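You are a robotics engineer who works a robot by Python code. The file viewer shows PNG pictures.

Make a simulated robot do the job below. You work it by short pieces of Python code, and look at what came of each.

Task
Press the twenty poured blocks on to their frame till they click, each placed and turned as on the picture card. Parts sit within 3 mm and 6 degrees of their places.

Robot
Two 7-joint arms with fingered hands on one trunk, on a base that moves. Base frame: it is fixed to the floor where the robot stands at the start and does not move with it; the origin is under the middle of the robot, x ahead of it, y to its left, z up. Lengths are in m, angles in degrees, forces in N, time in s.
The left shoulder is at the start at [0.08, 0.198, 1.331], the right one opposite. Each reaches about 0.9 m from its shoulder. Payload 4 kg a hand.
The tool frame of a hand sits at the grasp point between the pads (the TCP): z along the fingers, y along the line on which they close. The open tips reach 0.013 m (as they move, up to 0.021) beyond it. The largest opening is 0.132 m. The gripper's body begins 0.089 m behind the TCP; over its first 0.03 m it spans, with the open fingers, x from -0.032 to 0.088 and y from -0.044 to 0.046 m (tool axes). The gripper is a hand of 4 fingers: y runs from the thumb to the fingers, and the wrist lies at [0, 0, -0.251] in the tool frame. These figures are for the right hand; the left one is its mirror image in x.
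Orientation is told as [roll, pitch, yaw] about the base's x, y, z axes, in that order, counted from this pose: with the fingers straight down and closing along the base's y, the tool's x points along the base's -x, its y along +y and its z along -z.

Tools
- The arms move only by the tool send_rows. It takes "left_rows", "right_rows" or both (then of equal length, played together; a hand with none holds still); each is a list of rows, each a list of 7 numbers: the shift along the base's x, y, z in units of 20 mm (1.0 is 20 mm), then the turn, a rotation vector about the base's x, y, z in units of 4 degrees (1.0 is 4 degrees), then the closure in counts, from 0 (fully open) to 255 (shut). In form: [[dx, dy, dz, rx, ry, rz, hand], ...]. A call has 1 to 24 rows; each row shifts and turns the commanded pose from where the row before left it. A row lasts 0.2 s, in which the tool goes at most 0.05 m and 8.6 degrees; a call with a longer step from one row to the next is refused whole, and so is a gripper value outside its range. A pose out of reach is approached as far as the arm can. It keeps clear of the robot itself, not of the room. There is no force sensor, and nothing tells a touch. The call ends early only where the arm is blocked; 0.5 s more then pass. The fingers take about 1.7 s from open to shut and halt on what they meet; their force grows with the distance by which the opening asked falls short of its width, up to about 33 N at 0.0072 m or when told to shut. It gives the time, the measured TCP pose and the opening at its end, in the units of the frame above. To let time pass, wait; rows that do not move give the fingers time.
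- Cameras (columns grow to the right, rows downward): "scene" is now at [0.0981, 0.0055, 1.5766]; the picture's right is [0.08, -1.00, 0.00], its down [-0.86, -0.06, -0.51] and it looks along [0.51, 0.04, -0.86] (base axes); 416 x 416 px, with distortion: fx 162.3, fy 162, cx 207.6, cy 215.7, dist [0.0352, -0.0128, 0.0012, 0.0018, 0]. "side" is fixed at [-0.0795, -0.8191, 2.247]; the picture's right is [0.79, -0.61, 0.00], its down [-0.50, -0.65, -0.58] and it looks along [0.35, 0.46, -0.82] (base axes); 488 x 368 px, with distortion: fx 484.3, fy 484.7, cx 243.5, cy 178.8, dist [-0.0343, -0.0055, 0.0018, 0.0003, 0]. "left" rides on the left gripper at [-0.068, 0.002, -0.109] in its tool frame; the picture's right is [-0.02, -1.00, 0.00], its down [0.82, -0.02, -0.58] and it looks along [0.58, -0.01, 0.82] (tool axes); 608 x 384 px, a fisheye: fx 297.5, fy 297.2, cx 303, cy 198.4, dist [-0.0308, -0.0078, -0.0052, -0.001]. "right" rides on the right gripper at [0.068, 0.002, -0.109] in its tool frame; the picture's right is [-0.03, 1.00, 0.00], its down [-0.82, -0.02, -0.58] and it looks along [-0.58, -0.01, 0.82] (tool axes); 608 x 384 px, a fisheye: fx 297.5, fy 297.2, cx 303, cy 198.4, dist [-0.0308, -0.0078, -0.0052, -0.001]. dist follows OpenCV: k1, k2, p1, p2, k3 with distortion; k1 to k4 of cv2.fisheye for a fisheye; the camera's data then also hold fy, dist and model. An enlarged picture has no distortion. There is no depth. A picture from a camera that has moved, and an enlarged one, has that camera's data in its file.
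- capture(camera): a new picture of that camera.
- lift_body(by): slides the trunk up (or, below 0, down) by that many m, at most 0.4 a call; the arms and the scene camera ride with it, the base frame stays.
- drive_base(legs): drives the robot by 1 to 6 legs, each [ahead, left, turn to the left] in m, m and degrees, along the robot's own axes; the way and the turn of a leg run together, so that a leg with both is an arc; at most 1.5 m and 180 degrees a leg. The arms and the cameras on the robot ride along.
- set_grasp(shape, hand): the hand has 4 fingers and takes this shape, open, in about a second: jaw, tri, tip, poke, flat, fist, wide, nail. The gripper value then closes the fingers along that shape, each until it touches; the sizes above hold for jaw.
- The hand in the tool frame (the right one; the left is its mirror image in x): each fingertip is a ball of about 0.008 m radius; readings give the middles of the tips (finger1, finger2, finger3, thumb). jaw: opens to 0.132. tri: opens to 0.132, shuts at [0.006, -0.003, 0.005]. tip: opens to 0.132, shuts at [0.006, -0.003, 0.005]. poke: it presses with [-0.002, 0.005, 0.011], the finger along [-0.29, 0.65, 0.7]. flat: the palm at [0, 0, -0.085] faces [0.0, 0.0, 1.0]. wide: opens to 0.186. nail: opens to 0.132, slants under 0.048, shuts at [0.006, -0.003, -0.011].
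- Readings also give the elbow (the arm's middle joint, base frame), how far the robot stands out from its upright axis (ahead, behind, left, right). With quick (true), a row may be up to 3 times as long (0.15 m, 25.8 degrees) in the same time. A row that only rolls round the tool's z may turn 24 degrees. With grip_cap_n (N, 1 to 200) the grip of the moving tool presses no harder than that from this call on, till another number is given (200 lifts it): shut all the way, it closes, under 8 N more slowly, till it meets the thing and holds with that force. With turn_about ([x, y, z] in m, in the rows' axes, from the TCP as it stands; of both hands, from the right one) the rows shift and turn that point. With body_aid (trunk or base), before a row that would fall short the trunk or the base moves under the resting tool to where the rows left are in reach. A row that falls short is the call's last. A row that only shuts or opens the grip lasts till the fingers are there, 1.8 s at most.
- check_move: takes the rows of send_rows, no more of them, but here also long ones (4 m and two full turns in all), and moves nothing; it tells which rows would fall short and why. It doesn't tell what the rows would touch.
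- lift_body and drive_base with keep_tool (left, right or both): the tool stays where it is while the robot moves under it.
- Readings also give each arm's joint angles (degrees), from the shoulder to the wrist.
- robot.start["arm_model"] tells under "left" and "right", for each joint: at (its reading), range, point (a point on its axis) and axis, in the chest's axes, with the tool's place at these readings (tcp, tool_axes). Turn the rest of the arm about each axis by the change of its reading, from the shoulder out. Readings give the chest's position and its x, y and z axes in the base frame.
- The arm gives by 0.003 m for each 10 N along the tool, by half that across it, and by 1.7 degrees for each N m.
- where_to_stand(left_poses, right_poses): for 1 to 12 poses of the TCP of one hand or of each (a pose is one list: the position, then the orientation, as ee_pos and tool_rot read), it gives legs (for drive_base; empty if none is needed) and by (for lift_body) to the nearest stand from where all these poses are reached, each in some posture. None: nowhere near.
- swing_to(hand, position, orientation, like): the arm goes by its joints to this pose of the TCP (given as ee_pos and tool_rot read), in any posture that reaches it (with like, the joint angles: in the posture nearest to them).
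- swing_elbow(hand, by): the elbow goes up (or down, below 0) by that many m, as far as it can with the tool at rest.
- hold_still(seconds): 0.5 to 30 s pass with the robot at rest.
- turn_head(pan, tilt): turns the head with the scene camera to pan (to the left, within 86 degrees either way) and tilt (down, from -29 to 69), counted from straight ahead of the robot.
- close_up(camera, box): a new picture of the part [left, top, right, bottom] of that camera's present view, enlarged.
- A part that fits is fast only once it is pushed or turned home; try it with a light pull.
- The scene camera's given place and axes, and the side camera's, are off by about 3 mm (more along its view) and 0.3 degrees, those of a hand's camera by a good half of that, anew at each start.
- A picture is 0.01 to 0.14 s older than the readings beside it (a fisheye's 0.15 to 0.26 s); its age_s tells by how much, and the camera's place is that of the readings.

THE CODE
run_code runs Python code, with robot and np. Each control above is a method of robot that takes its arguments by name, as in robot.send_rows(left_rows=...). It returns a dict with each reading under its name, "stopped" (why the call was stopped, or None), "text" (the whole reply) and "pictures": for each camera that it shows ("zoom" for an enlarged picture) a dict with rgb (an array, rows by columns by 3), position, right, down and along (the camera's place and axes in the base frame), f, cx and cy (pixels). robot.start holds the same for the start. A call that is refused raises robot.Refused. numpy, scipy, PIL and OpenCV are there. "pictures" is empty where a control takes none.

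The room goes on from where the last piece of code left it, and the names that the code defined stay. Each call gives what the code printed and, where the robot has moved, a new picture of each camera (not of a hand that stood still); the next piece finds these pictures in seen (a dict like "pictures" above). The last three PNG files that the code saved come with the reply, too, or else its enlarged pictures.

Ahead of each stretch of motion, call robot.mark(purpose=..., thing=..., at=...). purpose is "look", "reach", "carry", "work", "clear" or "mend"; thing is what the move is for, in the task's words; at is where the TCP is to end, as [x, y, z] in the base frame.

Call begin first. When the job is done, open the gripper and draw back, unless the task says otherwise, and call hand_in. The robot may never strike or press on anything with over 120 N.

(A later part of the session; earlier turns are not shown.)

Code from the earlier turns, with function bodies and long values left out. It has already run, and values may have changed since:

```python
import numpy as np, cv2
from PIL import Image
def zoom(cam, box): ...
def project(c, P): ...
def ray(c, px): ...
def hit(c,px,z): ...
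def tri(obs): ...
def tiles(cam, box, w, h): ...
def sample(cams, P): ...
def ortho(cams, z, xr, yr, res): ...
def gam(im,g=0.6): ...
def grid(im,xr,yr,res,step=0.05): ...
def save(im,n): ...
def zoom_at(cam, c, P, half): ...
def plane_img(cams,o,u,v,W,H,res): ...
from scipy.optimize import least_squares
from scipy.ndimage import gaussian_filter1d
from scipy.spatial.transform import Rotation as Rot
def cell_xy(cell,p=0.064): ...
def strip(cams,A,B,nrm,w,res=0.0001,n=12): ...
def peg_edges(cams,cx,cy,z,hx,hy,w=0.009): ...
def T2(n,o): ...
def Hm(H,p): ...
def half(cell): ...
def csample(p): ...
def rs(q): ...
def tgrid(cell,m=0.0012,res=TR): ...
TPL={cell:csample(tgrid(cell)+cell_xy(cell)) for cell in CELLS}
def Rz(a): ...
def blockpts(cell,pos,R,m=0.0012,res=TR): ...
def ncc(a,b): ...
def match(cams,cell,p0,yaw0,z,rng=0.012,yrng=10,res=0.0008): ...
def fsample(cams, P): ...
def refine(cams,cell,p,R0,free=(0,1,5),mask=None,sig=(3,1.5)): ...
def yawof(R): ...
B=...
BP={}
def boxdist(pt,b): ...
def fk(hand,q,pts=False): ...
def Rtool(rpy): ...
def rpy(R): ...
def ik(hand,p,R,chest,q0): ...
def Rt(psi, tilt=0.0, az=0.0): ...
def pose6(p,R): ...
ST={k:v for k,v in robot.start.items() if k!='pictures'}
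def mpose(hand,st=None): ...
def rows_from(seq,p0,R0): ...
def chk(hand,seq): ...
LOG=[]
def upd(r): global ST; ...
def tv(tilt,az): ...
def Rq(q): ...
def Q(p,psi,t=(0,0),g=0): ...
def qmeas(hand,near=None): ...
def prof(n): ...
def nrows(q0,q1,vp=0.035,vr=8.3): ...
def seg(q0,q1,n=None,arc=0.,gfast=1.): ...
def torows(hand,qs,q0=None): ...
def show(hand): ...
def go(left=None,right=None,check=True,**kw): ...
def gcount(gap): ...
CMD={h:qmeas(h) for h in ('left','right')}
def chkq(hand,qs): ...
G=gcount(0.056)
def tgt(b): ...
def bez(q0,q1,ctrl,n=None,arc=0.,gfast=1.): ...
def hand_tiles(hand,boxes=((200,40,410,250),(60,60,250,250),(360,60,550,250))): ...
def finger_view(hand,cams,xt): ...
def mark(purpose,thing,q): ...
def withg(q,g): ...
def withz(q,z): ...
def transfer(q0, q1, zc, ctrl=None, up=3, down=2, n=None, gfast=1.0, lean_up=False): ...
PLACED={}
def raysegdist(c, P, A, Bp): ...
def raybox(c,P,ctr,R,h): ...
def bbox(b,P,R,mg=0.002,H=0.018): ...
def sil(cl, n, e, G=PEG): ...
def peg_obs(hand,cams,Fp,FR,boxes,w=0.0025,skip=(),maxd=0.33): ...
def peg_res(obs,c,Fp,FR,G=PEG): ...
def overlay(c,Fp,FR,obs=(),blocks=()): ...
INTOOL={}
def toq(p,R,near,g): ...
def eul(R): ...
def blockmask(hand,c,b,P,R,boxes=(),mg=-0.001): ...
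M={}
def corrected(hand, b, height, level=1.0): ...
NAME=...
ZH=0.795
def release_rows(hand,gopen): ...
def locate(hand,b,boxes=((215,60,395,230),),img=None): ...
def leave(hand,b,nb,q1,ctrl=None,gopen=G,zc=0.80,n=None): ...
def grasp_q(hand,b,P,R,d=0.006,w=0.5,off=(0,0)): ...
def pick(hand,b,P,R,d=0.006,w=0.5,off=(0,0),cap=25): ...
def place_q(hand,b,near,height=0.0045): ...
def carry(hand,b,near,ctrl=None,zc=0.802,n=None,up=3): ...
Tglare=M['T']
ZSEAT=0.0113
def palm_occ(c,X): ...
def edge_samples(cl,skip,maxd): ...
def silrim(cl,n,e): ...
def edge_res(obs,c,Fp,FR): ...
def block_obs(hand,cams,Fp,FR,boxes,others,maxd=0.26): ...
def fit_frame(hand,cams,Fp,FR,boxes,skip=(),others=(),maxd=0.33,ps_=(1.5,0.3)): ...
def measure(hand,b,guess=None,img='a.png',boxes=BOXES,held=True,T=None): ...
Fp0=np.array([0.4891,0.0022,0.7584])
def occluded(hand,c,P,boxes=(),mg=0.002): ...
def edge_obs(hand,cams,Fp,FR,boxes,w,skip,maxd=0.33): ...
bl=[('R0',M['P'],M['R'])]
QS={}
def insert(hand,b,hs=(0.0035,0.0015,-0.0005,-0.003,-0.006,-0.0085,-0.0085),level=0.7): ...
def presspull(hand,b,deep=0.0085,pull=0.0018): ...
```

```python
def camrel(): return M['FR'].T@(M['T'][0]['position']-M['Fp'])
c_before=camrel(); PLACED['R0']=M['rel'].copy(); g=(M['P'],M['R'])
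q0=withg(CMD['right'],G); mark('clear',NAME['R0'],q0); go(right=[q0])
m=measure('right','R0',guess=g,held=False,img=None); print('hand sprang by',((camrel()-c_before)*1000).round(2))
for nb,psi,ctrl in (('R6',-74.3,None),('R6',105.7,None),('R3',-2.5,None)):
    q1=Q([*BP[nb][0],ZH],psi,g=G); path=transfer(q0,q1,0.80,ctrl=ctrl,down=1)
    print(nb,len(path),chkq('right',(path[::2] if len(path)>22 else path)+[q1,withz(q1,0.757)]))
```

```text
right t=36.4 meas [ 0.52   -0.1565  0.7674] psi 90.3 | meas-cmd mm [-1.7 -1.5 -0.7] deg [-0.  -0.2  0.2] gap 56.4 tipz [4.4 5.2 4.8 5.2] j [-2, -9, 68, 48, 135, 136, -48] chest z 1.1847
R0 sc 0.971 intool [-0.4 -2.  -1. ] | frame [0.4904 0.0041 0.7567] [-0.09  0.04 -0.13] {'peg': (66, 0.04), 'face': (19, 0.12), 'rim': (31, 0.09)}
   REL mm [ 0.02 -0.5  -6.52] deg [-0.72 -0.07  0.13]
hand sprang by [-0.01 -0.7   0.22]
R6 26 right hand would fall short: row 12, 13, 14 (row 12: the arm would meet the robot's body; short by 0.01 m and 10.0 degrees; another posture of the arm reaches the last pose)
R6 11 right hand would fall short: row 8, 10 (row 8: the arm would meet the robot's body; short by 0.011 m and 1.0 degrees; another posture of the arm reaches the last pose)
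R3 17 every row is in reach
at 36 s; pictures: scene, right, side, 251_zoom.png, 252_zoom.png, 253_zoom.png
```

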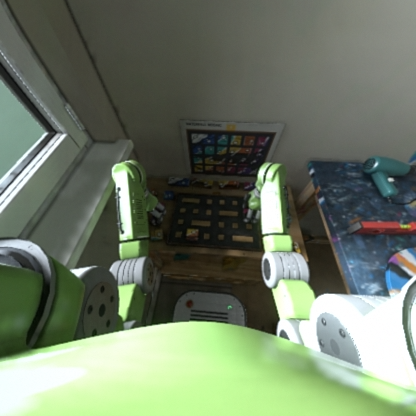

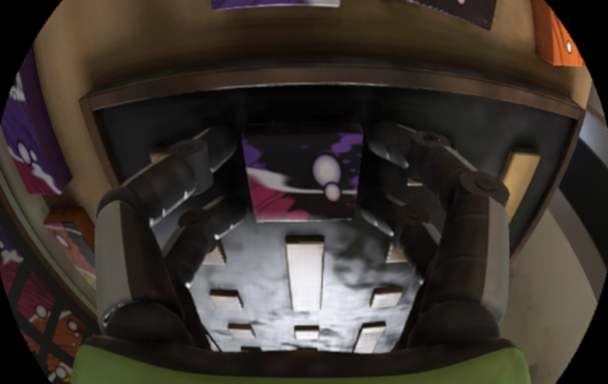

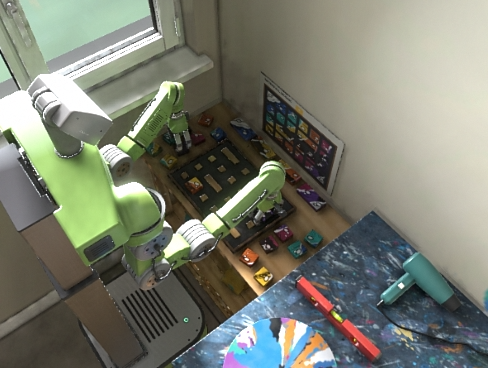

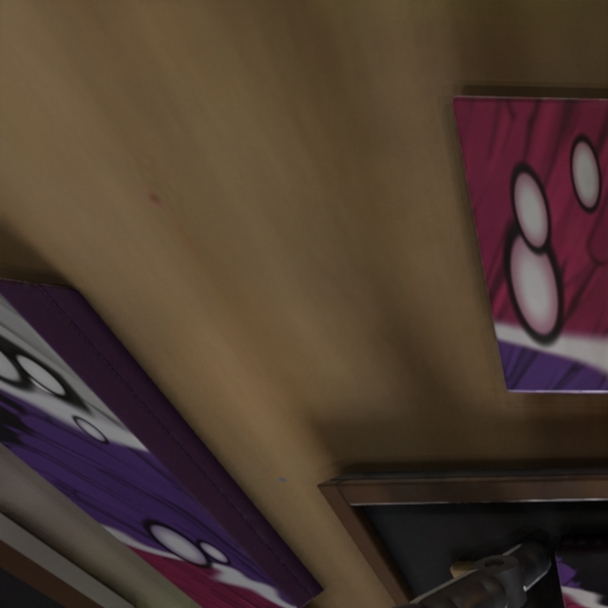

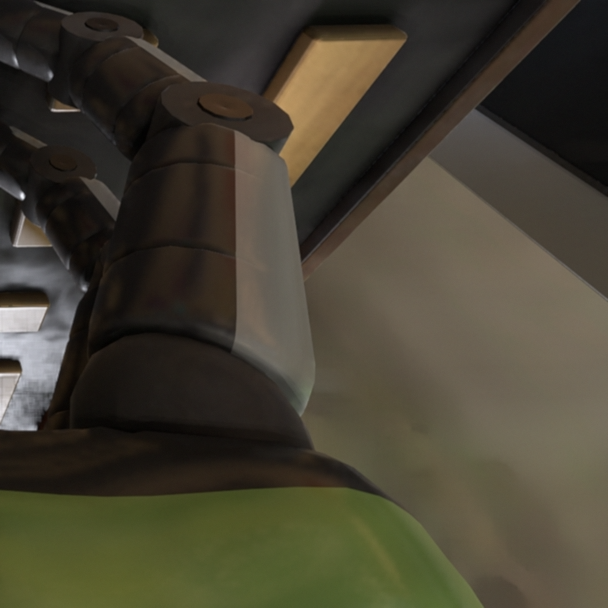

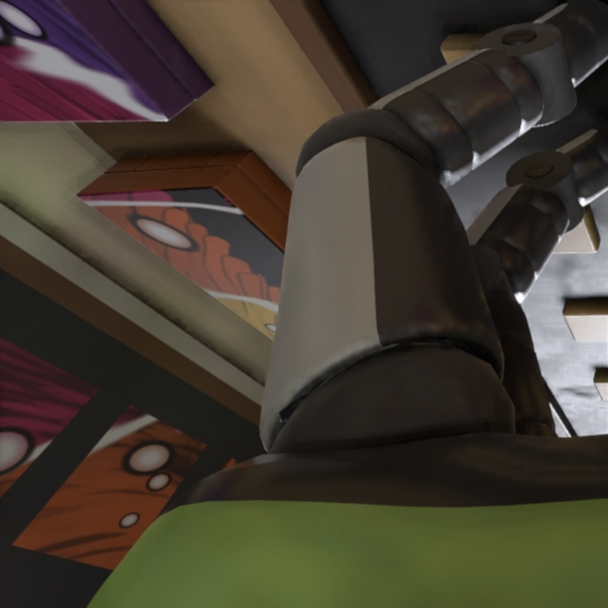

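```python
q=withg(CMD['right'],255); qp=withz(q,q[2]+0.002); mark('work',NAME['R0'],qp)
go(right=[q,qp,qp,qp]); m=measure('right','R0',img=None); c_before=camrel(); g=(M['P'],M['R'])
if M['rel'][2]<-0.006:
    q0=withg(CMD['right'],G); mark('clear',NAME['R0'],q0); go(right=[q0])
    m=measure('right','R0',guess=g,held=False); print('hand sprang by',((camrel()-c_before)*1000).round(2))
```

```text
right t=38.1 meas [ 0.5197 -0.156   0.7679] psi 90.3 | meas-cmd mm [-2.  -1.  -2.2] deg [-0.  -0.1  0.2] gap 42.3 tipz [5.5 5.  5.1 4.9] j [-2, -9, 68, 48, 135, 136, -48] chest z 1.1846
R0 sc 0.972 intool [-0.  -2.3  0.3] | frame [0.4904 0.0041 0.7563] [-0.04  0.05 -0.12] {'peg': (68, 0.05), 'face': (22, 0.18), 'rim': (32, 0.05)}
   REL mm [ 0.01 -0.17 -6.75] deg [-0.64 -0.17  0.1 ]
right t=39.3 meas [ 0.5198 -0.1564  0.7709] psi 90.3 | meas-cmd mm [-1.9 -1.4  0.8] deg [-0.  -0.1  0.1] gap 56.0 tipz [6.4 4.9 5.  5.4] j [-2, -9, 68, 48, 134, 136, -48] chest z 1.1847
R0 sc 0.979 intool [ 0.  -0.9  1.6] | frame [0.4888 0.004  0.7578] [-0.    0.19 -0.03] {'peg': (68, 0.05), 'face': (18, 0.14), 'rim': (32, 0.05)}
   REL mm [-0.1  -0.55 -6.34] deg [-0.89  0.06  0.2 ]
hand sprang by [-0.43  0.1   1.72]
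at 39 s; pictures: scene, side, a.png
```

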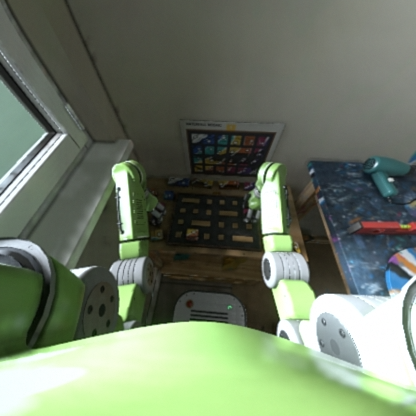

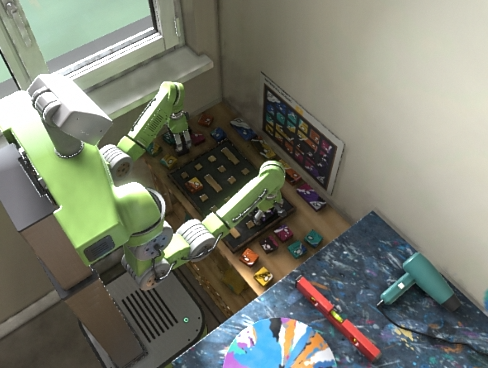

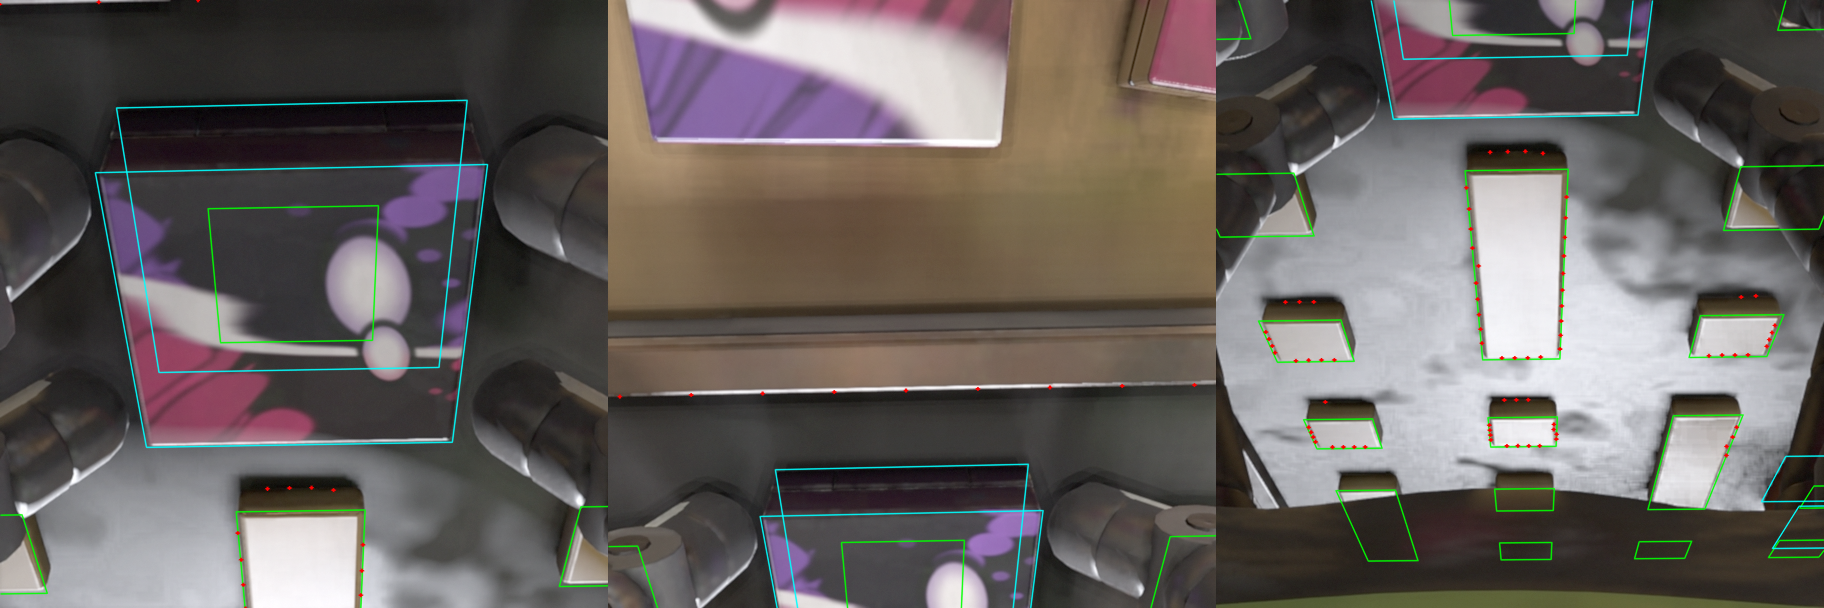

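```python
def reach(hand,nb,q1,ctrl=None,zc=0.80,n=None,up=3):
    mark('reach',NAME[nb],q1); return go(**{hand:transfer(CMD[hand].copy(),q1,zc,ctrl=ctrl,down=1,n=n,up=up)})
def letgo(hand,b,g=G):
    assert M['rel'][2]<-0.0058,'not seated'
    PLACED[b]=M['rel'].copy(); c0=camrel(); gs=(M['P'],M['R'])
    q0=withg(CMD[hand],g); mark('clear',NAME[b],q0); go(**{hand:[q0]})
    measure(hand,b,guess=gs,held=False); sp=(camrel()-c0)*1000; print('   hand sprang by',sp.round(2)); return sp[2]
reach('right','R3',Q([*BP['R3'][0],ZH],-2.5,g=G))
P,R,sc=locate('right','R3'); assert sc>0.85
pick('right','R3',P,R)
m=carry('right','R3',90)
```

```text
right t=43.0 meas [ 0.5232 -0.3312  0.7965] psi -2.5 | meas-cmd mm [-2.5 -0.9  1.5] deg [ 0.  -0.1  0.1] gap 55.9 tipz [6.4 4.9 5.  5.4] j [17, 2, 56, 55, 119, 150, 14] chest z 1.1844
R3 at [ 0.5268 -0.3316  0.755 ] d [ 1.1 -1.3] yaw -93.0 (-92.5) sc 0.984
right t=45.5 meas [ 0.5254 -0.3311  0.7558] psi -2.8 | meas-cmd mm [-0.9 -0.1 -1.5] deg [-0.1 -0.1 -0.1] gap 42.9 tipz [5.3 5.2 4.6 5.3] j [17, 4, 47, 59, 125, 142, 21] chest z 1.1843
right t=50.2 meas [0.5836 0.0331 0.7805] psi 90.0 | meas-cmd mm [-1.5 -1.1  0.6] deg [-0.   0.2 -0.1] gap 42.8 tipz [5.3 5.2 4.6 5.3] j [-24, 27, 38, 37, 134, 129, -22] chest z 1.1848
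R3 sc 0.943 intool [-0.4 -1.4  0.7] | frame [0.4895 0.0023 0.7579] [ 0.03  0.05 -0.08] {'peg': (120, 0.04), 'face': (38, 0.24), 'rim': (34, 0.22)}
   REL mm [-0.84  0.43  4.02] deg [3.41 0.87 0.68]
at 50 s; pictures: scene, right, side, a.png
```

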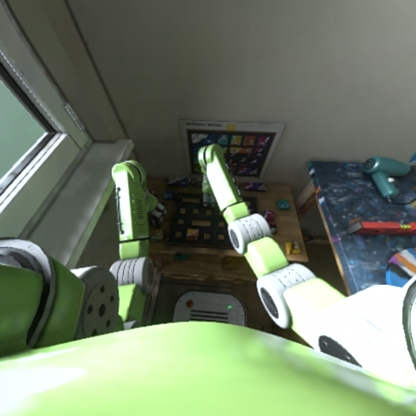

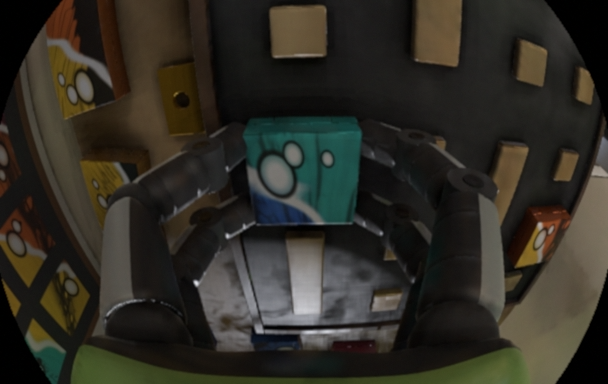

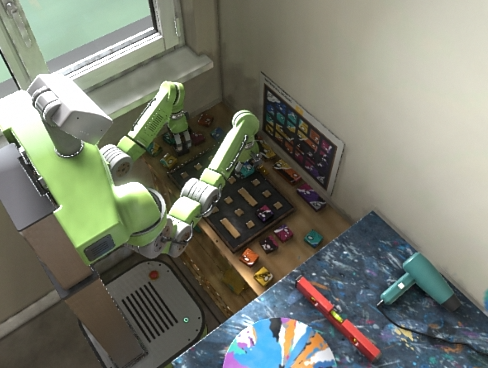

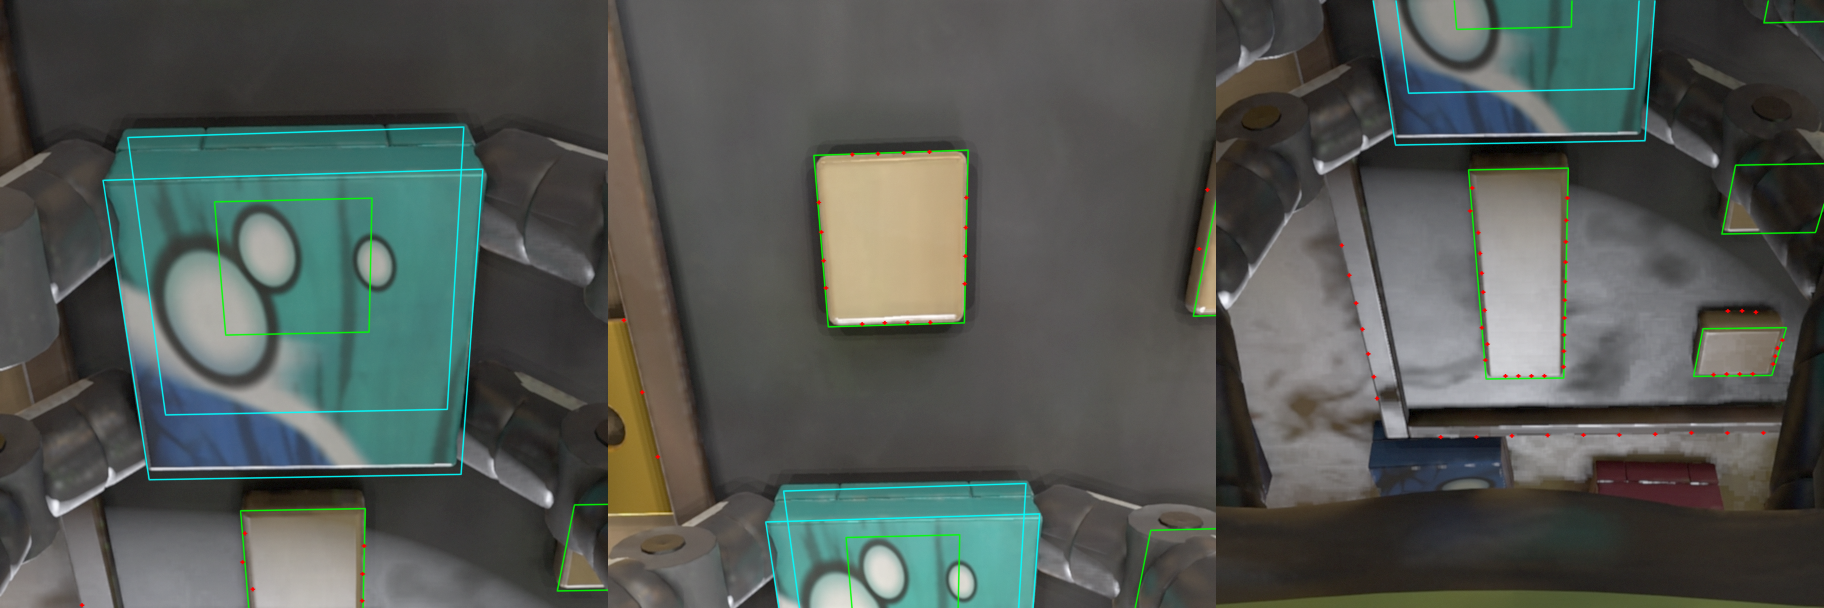

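```python
def refine(cams,cell,p,R0,free=(0,1,5),mask=None,sig=(3,1.5),prior=(4,4,3,1.0,1.0,3),bord=3):
    p=np.array(p,float); q=np.zeros(6); free=list(free); prior=np.array(prior,float)
    cams=[c for c in cams if (lambda uv:(uv[0]>-700)&(uv[0]<1300)&(uv[1]>-700)&(uv[1]<1300))(project(c,p))]
    def pose(q): return p+q[:3]*1e-3, Rot.from_rotvec(np.radians(q[3:])).as_matrix()@R0
    for si,sg in enumerate(sig):
        _,ok=fsample(cams,blockpts(cell,*pose(q)))
        ok=cv2.erode(ok.astype(np.uint8),np.ones((5,5),np.uint8))>0
        if mask is not None: ok&=mask
        bd=bord+(3 if si==0 else 0)
        ok[:bd]=False; ok[-bd:]=False; ok[:,:bd]=False; ok[:,-bd:]=False
        wm=ok.astype(np.float32)[...,None]
        bl=lambda a,s:cv2.GaussianBlur(a,(0,0),s).reshape(a.shape)
        w1,w2=bl(wm,sg)+1e-6,bl(wm,sg*4)+1e-6
        def hp(im):
            im=im.astype(np.float32)*wm; return bl(im,sg)/w1-bl(im,sg*4)/w2
        tp=hp(TPL[cell]); ok=ok.copy(); ok[1::2]=False; ok[:,1::2]=False
        t=tp[ok]; t=t/t.std(); fr=[f for f in free if f not in (3,4)] if si==0 and len(sig)>1 else free
        def rs(x):
            qq=q.copy(); qq[fr]=x
            im,_=fsample(cams,blockpts(cell,*pose(qq))); a=hp(im)[ok]
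            return np.r_[(a/(a.std()+1e-6)-t).ravel(),np.repeat(x/prior[fr]*0.3,60)]
        def jac(x):
            J=[]
            for i in range(len(x)):
                e=np.zeros(len(x)); e[i]=0.1; J.append((rs(x+e)-rs(x-e))/0.2)
            return np.array(J).T
        s=least_squares(rs,q[fr],jac=jac,method='dogbox',loss='soft_l1',f_scale=0.5,max_nfev=15,xtol=1e-3,ftol=1e-4); q[fr]=s.x
    P,R=pose(q); return P,R,1-0.5*np.mean(s.fun[:t.size]**2)
Tc=M['T']; p,Rh=mpose('right')
for dp in ([0,0,0],[0.001,-0.001,0.001],[-0.001,0.001,0.002]):
    P0=p+dp+[0,0,0.001]
    P,R,sc=refine(Tc[:1],B['R3'][0],P0,np.eye(3),free=range(6),sig=(6,2.5,1.5),mask=blockmask('right',Tc[0]['position'],'R3',P0,np.eye(3)))
    print(P.round(5),eul(R).round(2),sc)
INTOOL['R3']=(Rh.T@(P-p),Rh.T@np.eye(3))
m=measure('right','R3',T=Tc)
```

```text
[0.58505 0.03317 0.78014] [ 0.51  0.25 -0.19] 0.9901309248352501
[0.58505 0.03316 0.78016] [ 0.5   0.26 -0.19] 0.9901258780561777
[0.58505 0.03316 0.78016] [ 0.5   0.27 -0.19] 0.9901329959446568
R3 sc 0.990 intool [-0.1 -1.4  0.4] | frame [0.4895 0.0023 0.7579] [ 0.03  0.05 -0.08] {'peg': (120, 0.04), 'face': (38, 0.24), 'rim': (34, 0.22)}
   REL mm [-0.56 -0.78  4.31] deg [ 0.49  0.19 -0.12]
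at 50 s; pictures: a.png
```

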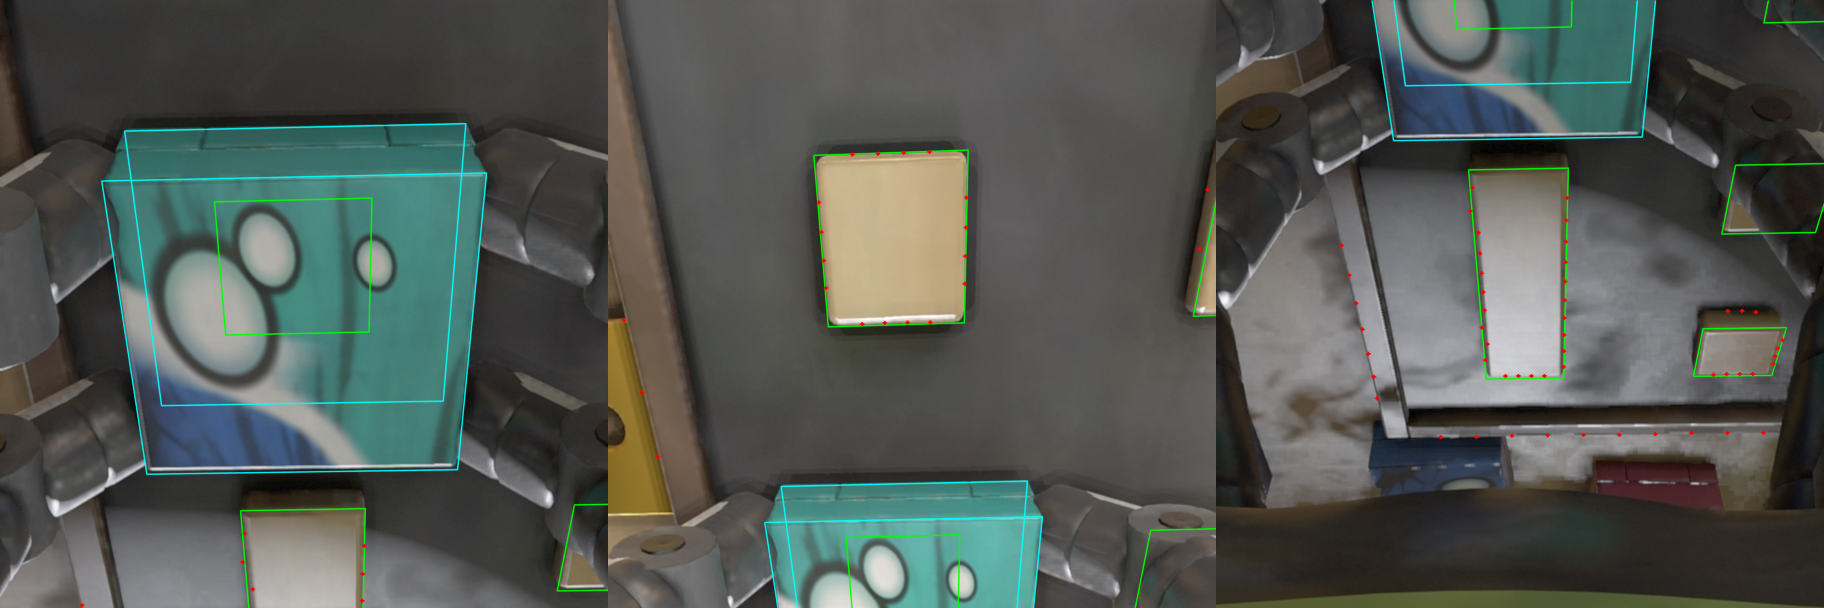

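```python
def seat(hand,b,g=G,deep=0.007,pull=0.003):
    insert(hand,b); assert M['rel'][2]<-0.004,'not on the peg'
    presspull(hand,b,deep=deep,pull=pull); return letgo(hand,b,g)
seat('right','R3')
for nb,psi,ctrl in (('R6',-74.3,None),('R2',-1.6,None)):
    q1=Q([*BP[nb][0],ZH],psi,g=G); path=transfer(CMD['right'].copy(),q1,0.80,ctrl=ctrl,down=1)
    print(nb,len(path),chkq('right',(path[::2] if len(path)>22 else path)+[q1,withz(q1,0.757)]))
```

```text
right t=51.8 meas [0.5845 0.0335 0.7692] psi 89.9 | meas-cmd mm [-1.1 -1.6  2.1] deg [-0.2  0.2  0. ] gap 42.9 tipz [5.3 5.2 4.6 5.7] j [-25, 28, 36, 37, 135, 126, -20] chest z 1.1848
R3 sc 0.990 intool [-2.5 -1.7  0.8] | frame [0.4906 0.0041 0.7567] [-0.01  0.11 -0.08] {'blk': (8, 0.05), 'peg': (105, 0.04), 'face': (39, 0.21), 'rim': (24, 0.23)}
   REL mm [-0.54  0.1  -6.12] deg [0.52 0.06 0.06]
right t=53.6 meas [0.5826 0.0332 0.7723] psi 90.0 | meas-cmd mm [-3.  -1.9  0.4] deg [-0.1  0.2 -0.1] gap 42.9 tipz [5.3 5.2 4.6 5.7] j [-25, 28, 37, 37, 134, 127, -20] chest z 1.1849
R3 sc 0.990 intool [-1.8 -2.7 -0.8] | frame [0.4894 0.0028 0.7617] [ 0.03 -0.18 -0.08] {'blk': (8, 0.12), 'peg': (106, 0.05), 'face': (40, 0.22), 'rim': (24, 0.23)}
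   REL mm [-0.26  0.45 -6.94] deg [0.45 0.26 0.1 ]
right t=54.8 meas [0.5832 0.0337 0.7725] psi 89.9 | meas-cmd mm [-2.4 -1.4  0.6] deg [-0.2  0.1  0.1] gap 55.9 tipz [5.1 5.7 5.2 4.9] j [-25, 28, 37, 37, 134, 127, -20] chest z 1.1848
R3 sc 0.991 intool [-1.8 -2.3  1.7] | frame [0.4898 0.0035 0.7589] [-0.04  0.02 -0.1 ] {'blk': (8, 0.07), 'peg': (111, 0.05), 'face': (44, 0.2), 'rim': (25, 0.23)}
   REL mm [-0.42  0.32 -6.06] deg [0.54 0.28 0.31]
   hand sprang by [-0.7  -1.06  2.96]
R6 25 right hand would fall short: row 12, 13, 14, 15 (row 12: the arm would meet the robot's body; short by 0.02 m and 9.0 degrees; another posture of the arm reaches the last pose)
R2 17 every row is in reach
at 55 s; pictures: scene, right, side, a.png
```

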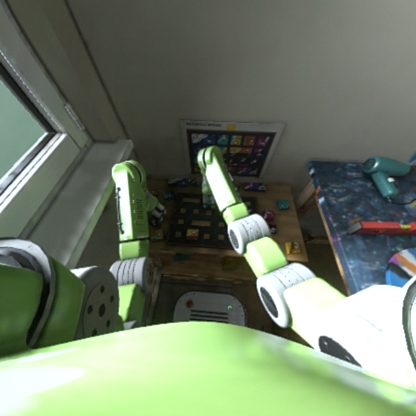

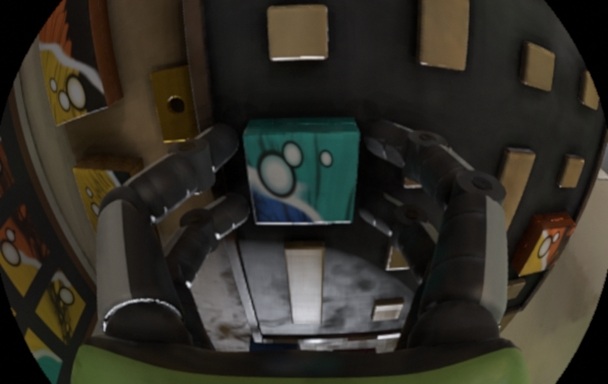

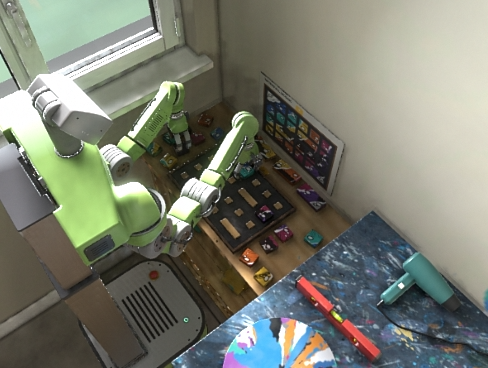

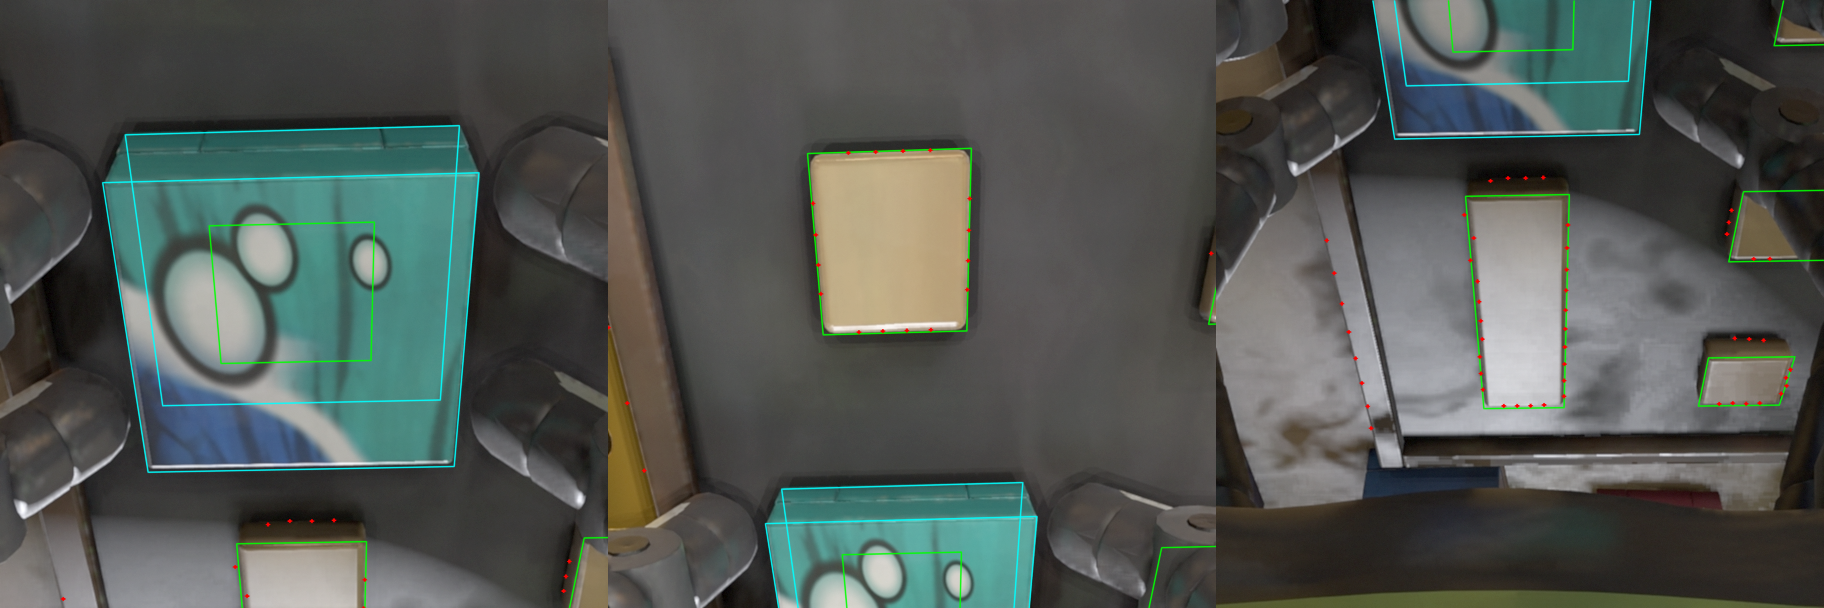

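```python
def state():
    c=M['T'][0]; A=np.array([c['right'],c['down'],c['along']])
    print('   cam rel frame',(camrel()*1000).round(2),'block in cam',(A@(M['P']-c['position'])*1000).round(2),'age',c['age_s'])
state()
q=withg(CMD['right'],255); qp=withz(q,q[2]+0.0015); mark('work',NAME['R3'],qp)
go(right=[q,qp,qp,qp,qp,qp]); m=measure('right','R3',guess=(M['P'],M['R'])); state()
```

```text
cam rel frame [ 93.5  -37.47 123.65] block in cam [ -0.18  -6.86 131.48] age 0.209
right t=56.8 meas [0.5834 0.0324 0.7725] psi 89.9 | meas-cmd mm [-2.2 -2.7 -0.9] deg [-0.2  0.1  0.1] gap 43.1 tipz [5.  4.7 3.4 5.1] j [-25, 28, 37, 37, 134, 128, -21] chest z 1.1848
R3 sc 0.990 intool [-3.1 -2.  -0.6] | frame [0.4895 0.0037 0.7594] [ 0.01  0.09 -0.12] {'blk': (8, 0.1), 'peg': (111, 0.05), 'face': (40, 0.18), 'rim': (37, 0.18)}
   REL mm [-0.26  0.26 -4.22] deg [0.91 0.14 0.24]
   cam rel frame [ 93.53 -37.38 124.81] block in cam [ -0.23  -6.72 130.76] age 0.209
at 57 s; pictures: scene, right, side, a.png
```

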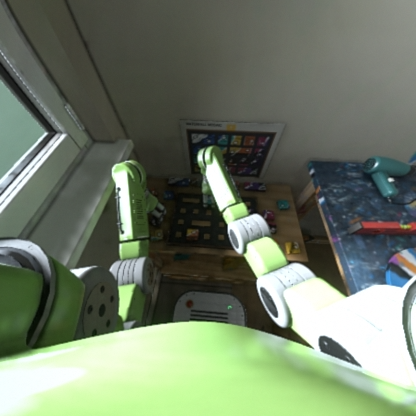

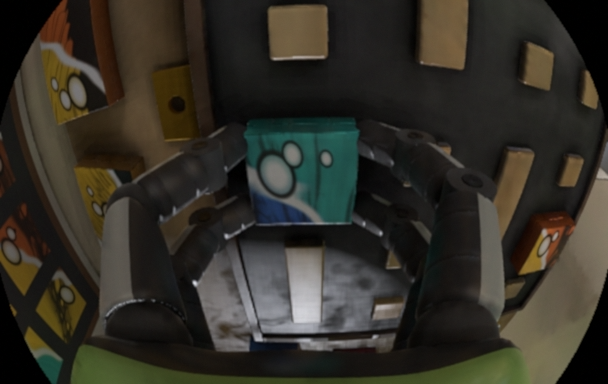

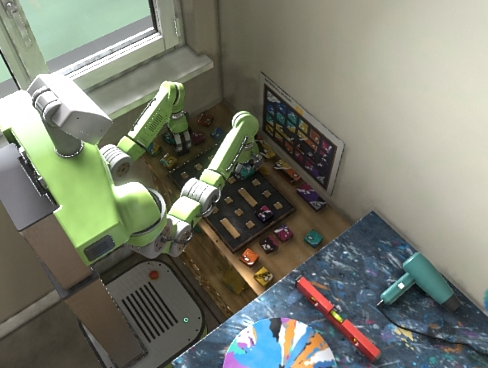

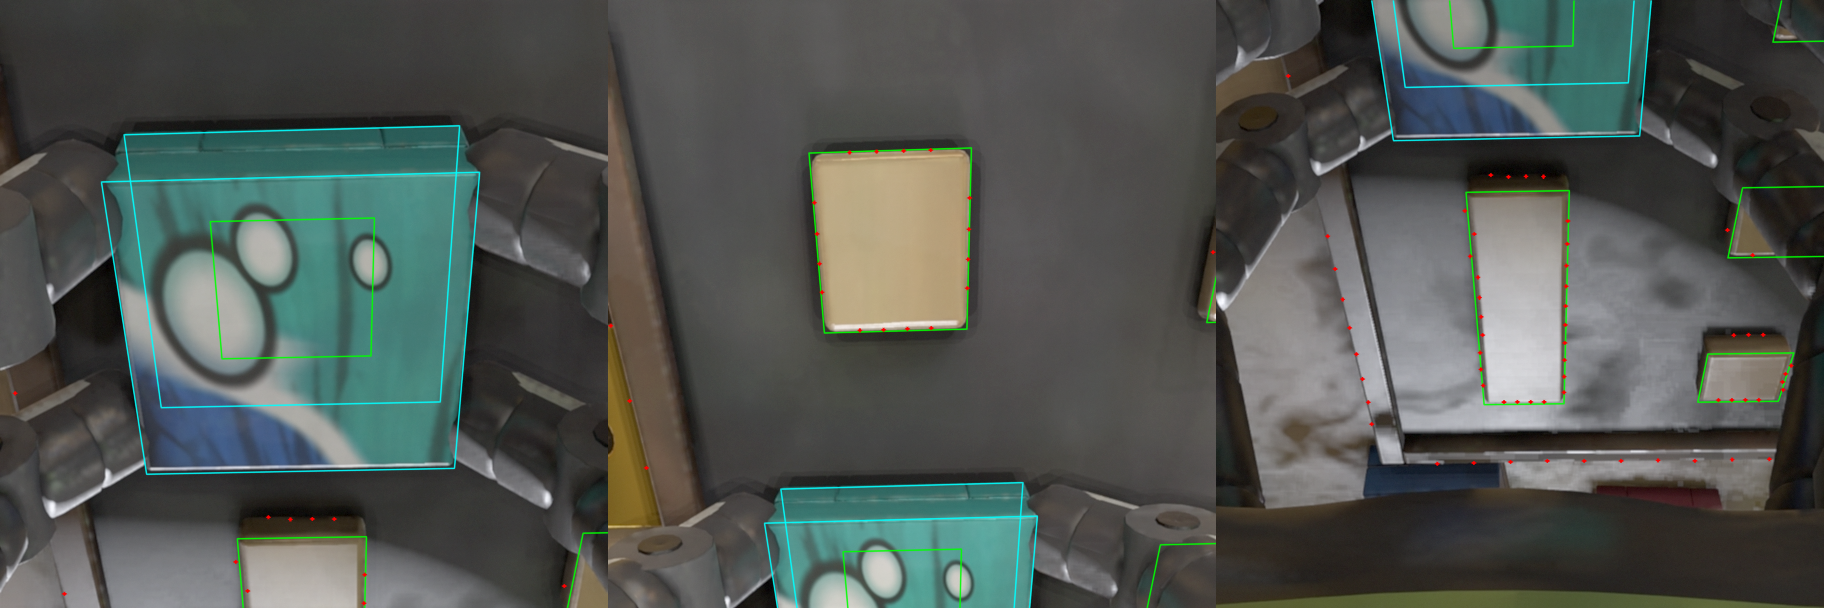

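```python
import os,glob
fs=sorted(glob.glob('*_zoom.png')); print(len(fs),fs[-3:])
im=Image.open(fs[-1]); print(im.info)
print([(i,s['t']) for i,s in enumerate(LOG)])
```

```text
0 []
Traceback (most recent call last):
  File "code45", line 4, in <module>
    im=Image.open(fs[-1]); print(im.info)
                  ~~^^^^
IndexError: list index out of range
at 57 s; pictures: none, as the robot has not moved
```

```python
print(os.getcwd()); print(sorted(os.listdir('.'))[:60], len(os.listdir('.')))
```

```text
/workdir/runs/start0
['.link', '.mark', '.new', '.shown', 'a.png', 'b.png', 'c.png', 'now.json', 'pics', 'printed.txt', 'w.png'] 11
at 57 s; pictures: none, as the robot has not moved
```

```python
fs=sorted(glob.glob('pics/*.png')); print(len(fs))
print(Image.open(fs[-1]).info)
print(' '.join(os.path.basename(f)[:-4] for f in fs[140:]))
print([(i,s['t']) for i,s in enumerate(LOG)])
```

```text
310
{}
161_zoom 162_zoom 163_zoom 164_zoom 165_zoom 166_left 166_right 166_scene 166_side 169_zoom 170_zoom 171_zoom 172_zoom 173_zoom 174_zoom 175_zoom 176_left 176_right 176_scene 176_side 177_right 179_left 179_right 179_scene 179_side 182_zoom 183_zoom 184_zoom 185_zoom 186_zoom 187_zoom 188_zoom 189_left 189_right 189_scene 189_side 192_zoom 193_zoom 194_zoom 195_zoom 196_zoom 197_zoom 198_zoom 199_left 199_right 199_scene 199_side 201_left 201_right 201_scene 201_side 206_left 206_right 206_scene 206_side 211_zoom 212_left 212_right 212_scene 212_side 217_zoom 218_zoom 219_zoom 220_zoom 221_zoom 222_zoom 223_zoom 224_left 224_right 224_scene 224_side 227_zoom 228_zoom 229_zoom 230_zoom 231_zoom 232_zoom 233_zoom 234_left 234_right 234_scene 234_side 237_zoom 238_zoom 239_zoom 240_zoom 241_zoom 242_zoom 243_zoom 244_left 244_right 244_scene 244_side 247_zoom 248_zoom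 249_zoom 250_zoom 251_zoom 252_zoom 253_zoom 257_left 257_right 257_scene 257_side 260_zoom 261_zoom 262_zoom 263_zoom 264_zoom 265_zoom 266_zoom 269_zoom 270_zoom 271_zoom 272_zoom 273_zoom 274_zoom 275_zoom 276_left 276_right 276_scene 276_side 279_zoom 284_zoom 285_zoom 286_zoom 287_zoom 288_zoom 289_zoom 290_zoom 291_left 291_right 291_scene 291_side 294_zoom 295_zoom 296_zoom 297_zoom 298_zoom 299_zoom 300_zoom 303_zoom 304_zoom 305_zoom 306_zoom 307_zoom 308_zoom 309_zoom 312_zoom 313_zoom 314_zoom 315_zoom 316_zoom 317_zoom 318_zoom 321_left 321_right 321_scene 321_side 324_zoom 325_zoom 326_zoom 327_zoom 328_zoom 329_zoom 330_zoom 331_left 331_right 331_scene 331_side
[(0, 2.3), (1, 8.3), (2, 10.9), (3, 15.3), (4, 16.1), (5, 17.3), (6, 18.2), (7, 18.9), (8, 20.4), (9, 25.1), (10, 27.7), (11, 31.7), (12, 33.2), (13, 34.9), (14, 36.4), (15, 38.1), (16, 39.3), (17, 43.0), (18, 45.5), (19, 50.2), (20, 51.8), (21, 53.6), (22, 54.8), (23, 56.8)]
at 57 s; pictures: none, as the robot has not moved
```

```python
STnow=ST; Mnow=dict(M); INnow=dict(INTOOL); PLnow=dict(PLACED)
Tref=M['T']; pr_,Rr_=mpose('right')
def retiles(n0,st):
    p,R=mpose('right',st); D=R@Rr_.T; out=[]
    for k,t in enumerate(Tref):
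        c={a:v for a,v in t.items() if a!='fl'}; c['rgb']=np.array(Image.open('pics/%03d_zoom.png'%(n0+k)).convert('RGB'))
        c['position']=p+D@(t['position']-pr_)
        for a in ('right','down','along'): c[a]=D@t[a]
        out.append(c)
    return out
for b,n0,li,what in (('R5',169,5,'in'),('R5',182,6,'press'),('R5',192,7,'pull'),('R0',227,12,'in'),('R0',237,13,'pull'),('R0',247,14,'open'),('R0',260,15,'pull2'),('R0',269,16,'open2'),('R3',294,20,'in'),('R3',303,21,'pull'),('R3',312,22,'open')):
    ST=LOG[li]; PLACED.clear(); print(what,end=' ')
    measure('right',b,guess=(Fp0+np.r_[cell_xy(B[b][0]),ZSEAT],np.eye(3)),held=False,T=retiles(n0,ST),img=None); state()
ST=STnow; M.clear(); M.update(Mnow); PLACED.update(PLnow); INTOOL.update(INnow)
```

```text
in R5 sc 0.973 intool [-1.5 -1.4 -2.8] | frame [4.866e-01 5.000e-04 7.610e-01] [ 0.17 -0.09  0.05] {'peg': (105, 0.04), 'face': (31, 0.21), 'rim': (43, 0.22)}
   REL mm [-0.59 -0.   -5.47] deg [-0.14  0.05 -0.01]
   cam rel frame [-96.69 164.68 120.82] block in cam [  0.32  -6.78 128.04] age 0.209
press R5 sc 0.972 intool [-1.5 -1.3 -3.3] | frame [0.486  0.0011 0.7587] [ 0.21 -0.06 -0.14] {'peg': (105, 0.04), 'face': (31, 0.24), 'rim': (41, 0.19)}
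   REL mm [-0.17  0.21 -6.48] deg [-0.11  0.15  0.08]
   cam rel frame [-96.94 164.63 119.44] block in cam [  0.49  -6.44 127.61] age 0.209
pull R5 sc 0.973 intool [-1.4 -1.4 -3. ] | frame [ 4.861e-01 -2.000e-04  7.596e-01] [ 0.07  0.09 -0.04] {'peg': (104, 0.04), 'face': (30, 0.22), 'rim': (41, 0.23)}
   REL mm [-0.14  0.23 -6.47] deg [-0.08  0.08  0.06]
   cam rel frame [-96.18 164.86 119.54] block in cam [  0.32  -6.67 127.79] age 0.209
in R0 sc 0.981 intool [-1.  -1.8 -3.4] | frame [0.4907 0.0048 0.7586] [-0.35  0.01 -0.1 ] {'peg': (68, 0.05), 'face': (21, 0.14), 'rim': (32, 0.07)}
   REL mm [ 0.02 -0.07 -6.46] deg [0.19 0.01 0.22]
   cam rel frame [  30.88 -238.3   112.18] block in cam [-4.0000e-02 -6.7900e+00  1.2726e+02] age 0.209
pull R0 sc 0.981 intool [-1.  -1.6 -3.4] | frame [0.4906 0.0048 0.759 ] [-0.21  0.01 -0.06] {'peg': (67, 0.04), 'face': (16, 0.12), 'rim': (32, 0.07)}
   REL mm [-0.   -0.12 -6.58] deg [ 0.15 -0.02  0.24]
   cam rel frame [  31.14 -238.1   112.27] block in cam [ 1.2000e-01 -6.8000e+00  1.2727e+02] age 0.209
open R0 sc 0.980 intool [-1.5 -1.6 -3. ] | frame [0.4897 0.0048 0.7583] [-0.31  0.06 -0.07] {'peg': (69, 0.04), 'face': (18, 0.14), 'rim': (31, 0.07)}
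   REL mm [ 0.   -0.13 -6.6 ] deg [ 0.13 -0.06  0.21]
   cam rel frame [  31.13 -238.76  112.47] block in cam [  0.19  -6.66 127.86] age 0.209
pull2 R0 sc 0.984 intool [-0.8 -1.8 -2.2] | frame [0.4897 0.0047 0.758 ] [-0.23  0.02 -0.04] {'peg': (68, 0.05), 'face': (21, 0.18), 'rim': (32, 0.05)}
   REL mm [-0.05 -0.15 -6.52] deg [ 0.05 -0.01  0.23]
   cam rel frame [  30.82 -238.23  113.41] block in cam [-1.2000e-01 -7.6500e+00  1.2817e+02] age 0.209
open2 R0 sc 0.989 intool [-0.6 -1.9 -0.5] | frame [0.49   0.0042 0.7594] [-0.19  0.09 -0.06] {'peg': (69, 0.06), 'face': (19, 0.16), 'rim': (31, 0.04)}
   REL mm [-0.09 -0.13 -6.47] deg [ 0.02 -0.02  0.23]
   cam rel frame [  30.42 -238.06  115.2 ] block in cam [ -0.2   -8.83 129.4 ] age 0.209
in R3 sc 0.990 intool [-2.4 -1.7 -2.2] | frame [0.4906 0.004  0.7597] [-0.02  0.07 -0.08] {'peg': (112, 0.05), 'face': (39, 0.21), 'rim': (31, 0.19)}
   REL mm [-0.51  0.12 -6.18] deg [ 0.51 -0.02  0.04]
   cam rel frame [ 93.41 -36.93 121.12] block in cam [ 1.1000e-01 -6.3900e+00  1.2907e+02] age 0.209
pull R3 sc 0.990 intool [-2.3 -1.7 -2. ] | frame [0.4884 0.0034 0.7625] [-0.34 -0.16 -0.07] {'peg': (101, 0.04), 'face': (31, 0.17), 'rim': (34, 0.27)}
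   REL mm [-0.21  0.4  -6.3 ] deg [0.73 0.19 0.07]
   cam rel frame [ 94.1  -37.3  120.77] block in cam [ 9.0000e-02 -6.5000e+00  1.2917e+02] age 0.209
open R3 sc 0.991 intool [-3.4 -2.   0.1] | frame [0.4894 0.0051 0.7606] [ 0.02  0.08 -0.11] {'peg': (118, 0.05), 'face': (44, 0.21), 'rim': (30, 0.2)}
   REL mm [-0.38  0.33 -6.09] deg [0.46 0.17 0.28]
   cam rel frame [ 93.47 -37.45 123.67] block in cam [ -0.18  -6.87 131.52] age 0.209
at 57 s; pictures: none, as the robot has not moved
```

```python
PLACED.pop('R3',None)
def hold(qs,n=3): return list(qs)+[qs[-1]]*n
q=corrected('right','R3',0.002,0.5); mark('mend',NAME['R3'],q)
go(right=hold([withz(CMD['right'],CMD['right'][2]+0.003),q])); m=measure('right','R3',img=None); state()
QS['R3']=corrected('right','R3',-0.0062,0.5); z0=QS['R3'][2]
qs=[corrected('right','R3',h,0.5) for h in (0.001,-0.002,-0.005,-0.0072)]
mark('mend',NAME['R3'],qs[-1]); go(right=hold(qs)); m=measure('right','R3',img=None); state()
for d in (0.004,0.007,0.010):
    go(right=hold([withz(QS['R3'],z0-d)])); print('deep',d); m=measure('right','R3'); state()
```

```text
right t=57.9 meas [0.5845 0.0329 0.7786] psi 89.8 | meas-cmd mm [-1.3 -2.1 -1. ] deg [-0.1 -0.1  0.2] gap 43.1 tipz [5.  4.7 3.4 3.5] j [-25, 28, 38, 36, 133, 129, -21] chest z 1.1848
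R3 sc 0.990 intool [-2.6 -1.2 -0.4] | frame [0.489  0.0032 0.7584] [ 0.14  0.16 -0.15] {'peg': (120, 0.04), 'face': (37, 0.19), 'rim': (36, 0.21)}
   REL mm [0.56 0.7  2.75] deg [0.43 0.2  0.19]
   cam rel frame [ 94.33 -35.72 132.47] block in cam [ -0.22  -6.7  130.78] age 0.209
right t=59.4 meas [0.5834 0.034  0.7705] psi 89.9 | meas-cmd mm [-1.8 -0.4  0.8] deg [0.2 0.2 0.2] gap 43.1 tipz [5.  4.7 3.4 3.5] j [-25, 28, 36, 37, 134, 127, -20] chest z 1.1849
R3 sc 0.990 intool [-0.7 -1.8  0.7] | frame [0.4892 0.003  0.7582] [ 0.01  0.09 -0.18] {'blk': (8, 0.06), 'peg': (110, 0.05), 'face': (40, 0.17), 'rim': (24, 0.24)}
   REL mm [-0.17  0.11 -6.26] deg [0.63 0.11 0.27]
   cam rel frame [ 93.62 -36.52 123.22] block in cam [ -0.18  -6.63 130.66] age 0.209
right t=60.3 meas [0.5843 0.0332 0.7702] psi 89.9 | meas-cmd mm [-0.9 -1.2  3.5] deg [0.2 0.2 0.2] gap 43.1 tipz [5.  4.7 3.4 3.5] j [-25, 28, 36, 37, 134, 127, -20] chest z 1.1857
deep 0.004
R3 sc 0.990 intool [-2.2 -1.3  2.3] | frame [0.4895 0.0032 0.7573] [-0.06  0.08 -0.19] {'blk': (8, 0.07), 'peg': (107, 0.04), 'face': (41, 0.24), 'rim': (25, 0.24)}
   REL mm [-0.11  0.63 -7.2 ] deg [0.62 0.21 0.27]
   cam rel frame [ 93.69 -36.14 122.01] block in cam [-1.3000e-01 -6.5000e+00  1.3051e+02] age 0.209
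right t=61.2 meas [0.5845 0.0333 0.7698] psi 89.8 | meas-cmd mm [-0.7 -1.1  6.1] deg [0.1 0.2 0.1] gap 43.2 tipz [5.  4.7 4.2 4. ] j [-25, 29, 35, 37, 134, 126, -20] chest z 1.1846
deep 0.007
R3 sc 0.990 intool [-2.1 -1.1  1.8] | frame [0.4896 0.0032 0.7573] [-0.06  0.08 -0.18] {'blk': (8, 0.07), 'peg': (107, 0.05), 'face': (42, 0.28), 'rim': (23, 0.25)}
   REL mm [-0.1   0.66 -7.23] deg [0.61 0.18 0.24]
   cam rel frame [ 93.76 -36.05 121.65] block in cam [ 6.000e-02 -6.380e+00  1.302e+02] age 0.21
right t=62.1 meas [0.5844 0.0339 0.769 ] psi 89.9 | meas-cmd mm [-0.8 -0.5  8.3] deg [ 0.2  0.4 -0. ] gap 43.3 tipz [5.  4.7 4.2 4. ] j [-25, 29, 35, 37, 135, 126, -20] chest z 1.1844
deep 0.01
R3 sc 0.990 intool [-0.9 -1.2  1. ] | frame [0.4896 0.0026 0.7574] [ 0.09  0.12 -0.18] {'blk': (8, 0.07), 'peg': (105, 0.05), 'face': (41, 0.18), 'rim': (23, 0.23)}
   REL mm [-0.1   0.67 -7.29] deg [0.63 0.18 0.25]
   cam rel frame [ 93.49 -36.12 121.25] block in cam [ 4.0000e-02 -6.2200e+00  1.2997e+02] age 0.21
at 62 s; pictures: scene, right, side, a.png
```

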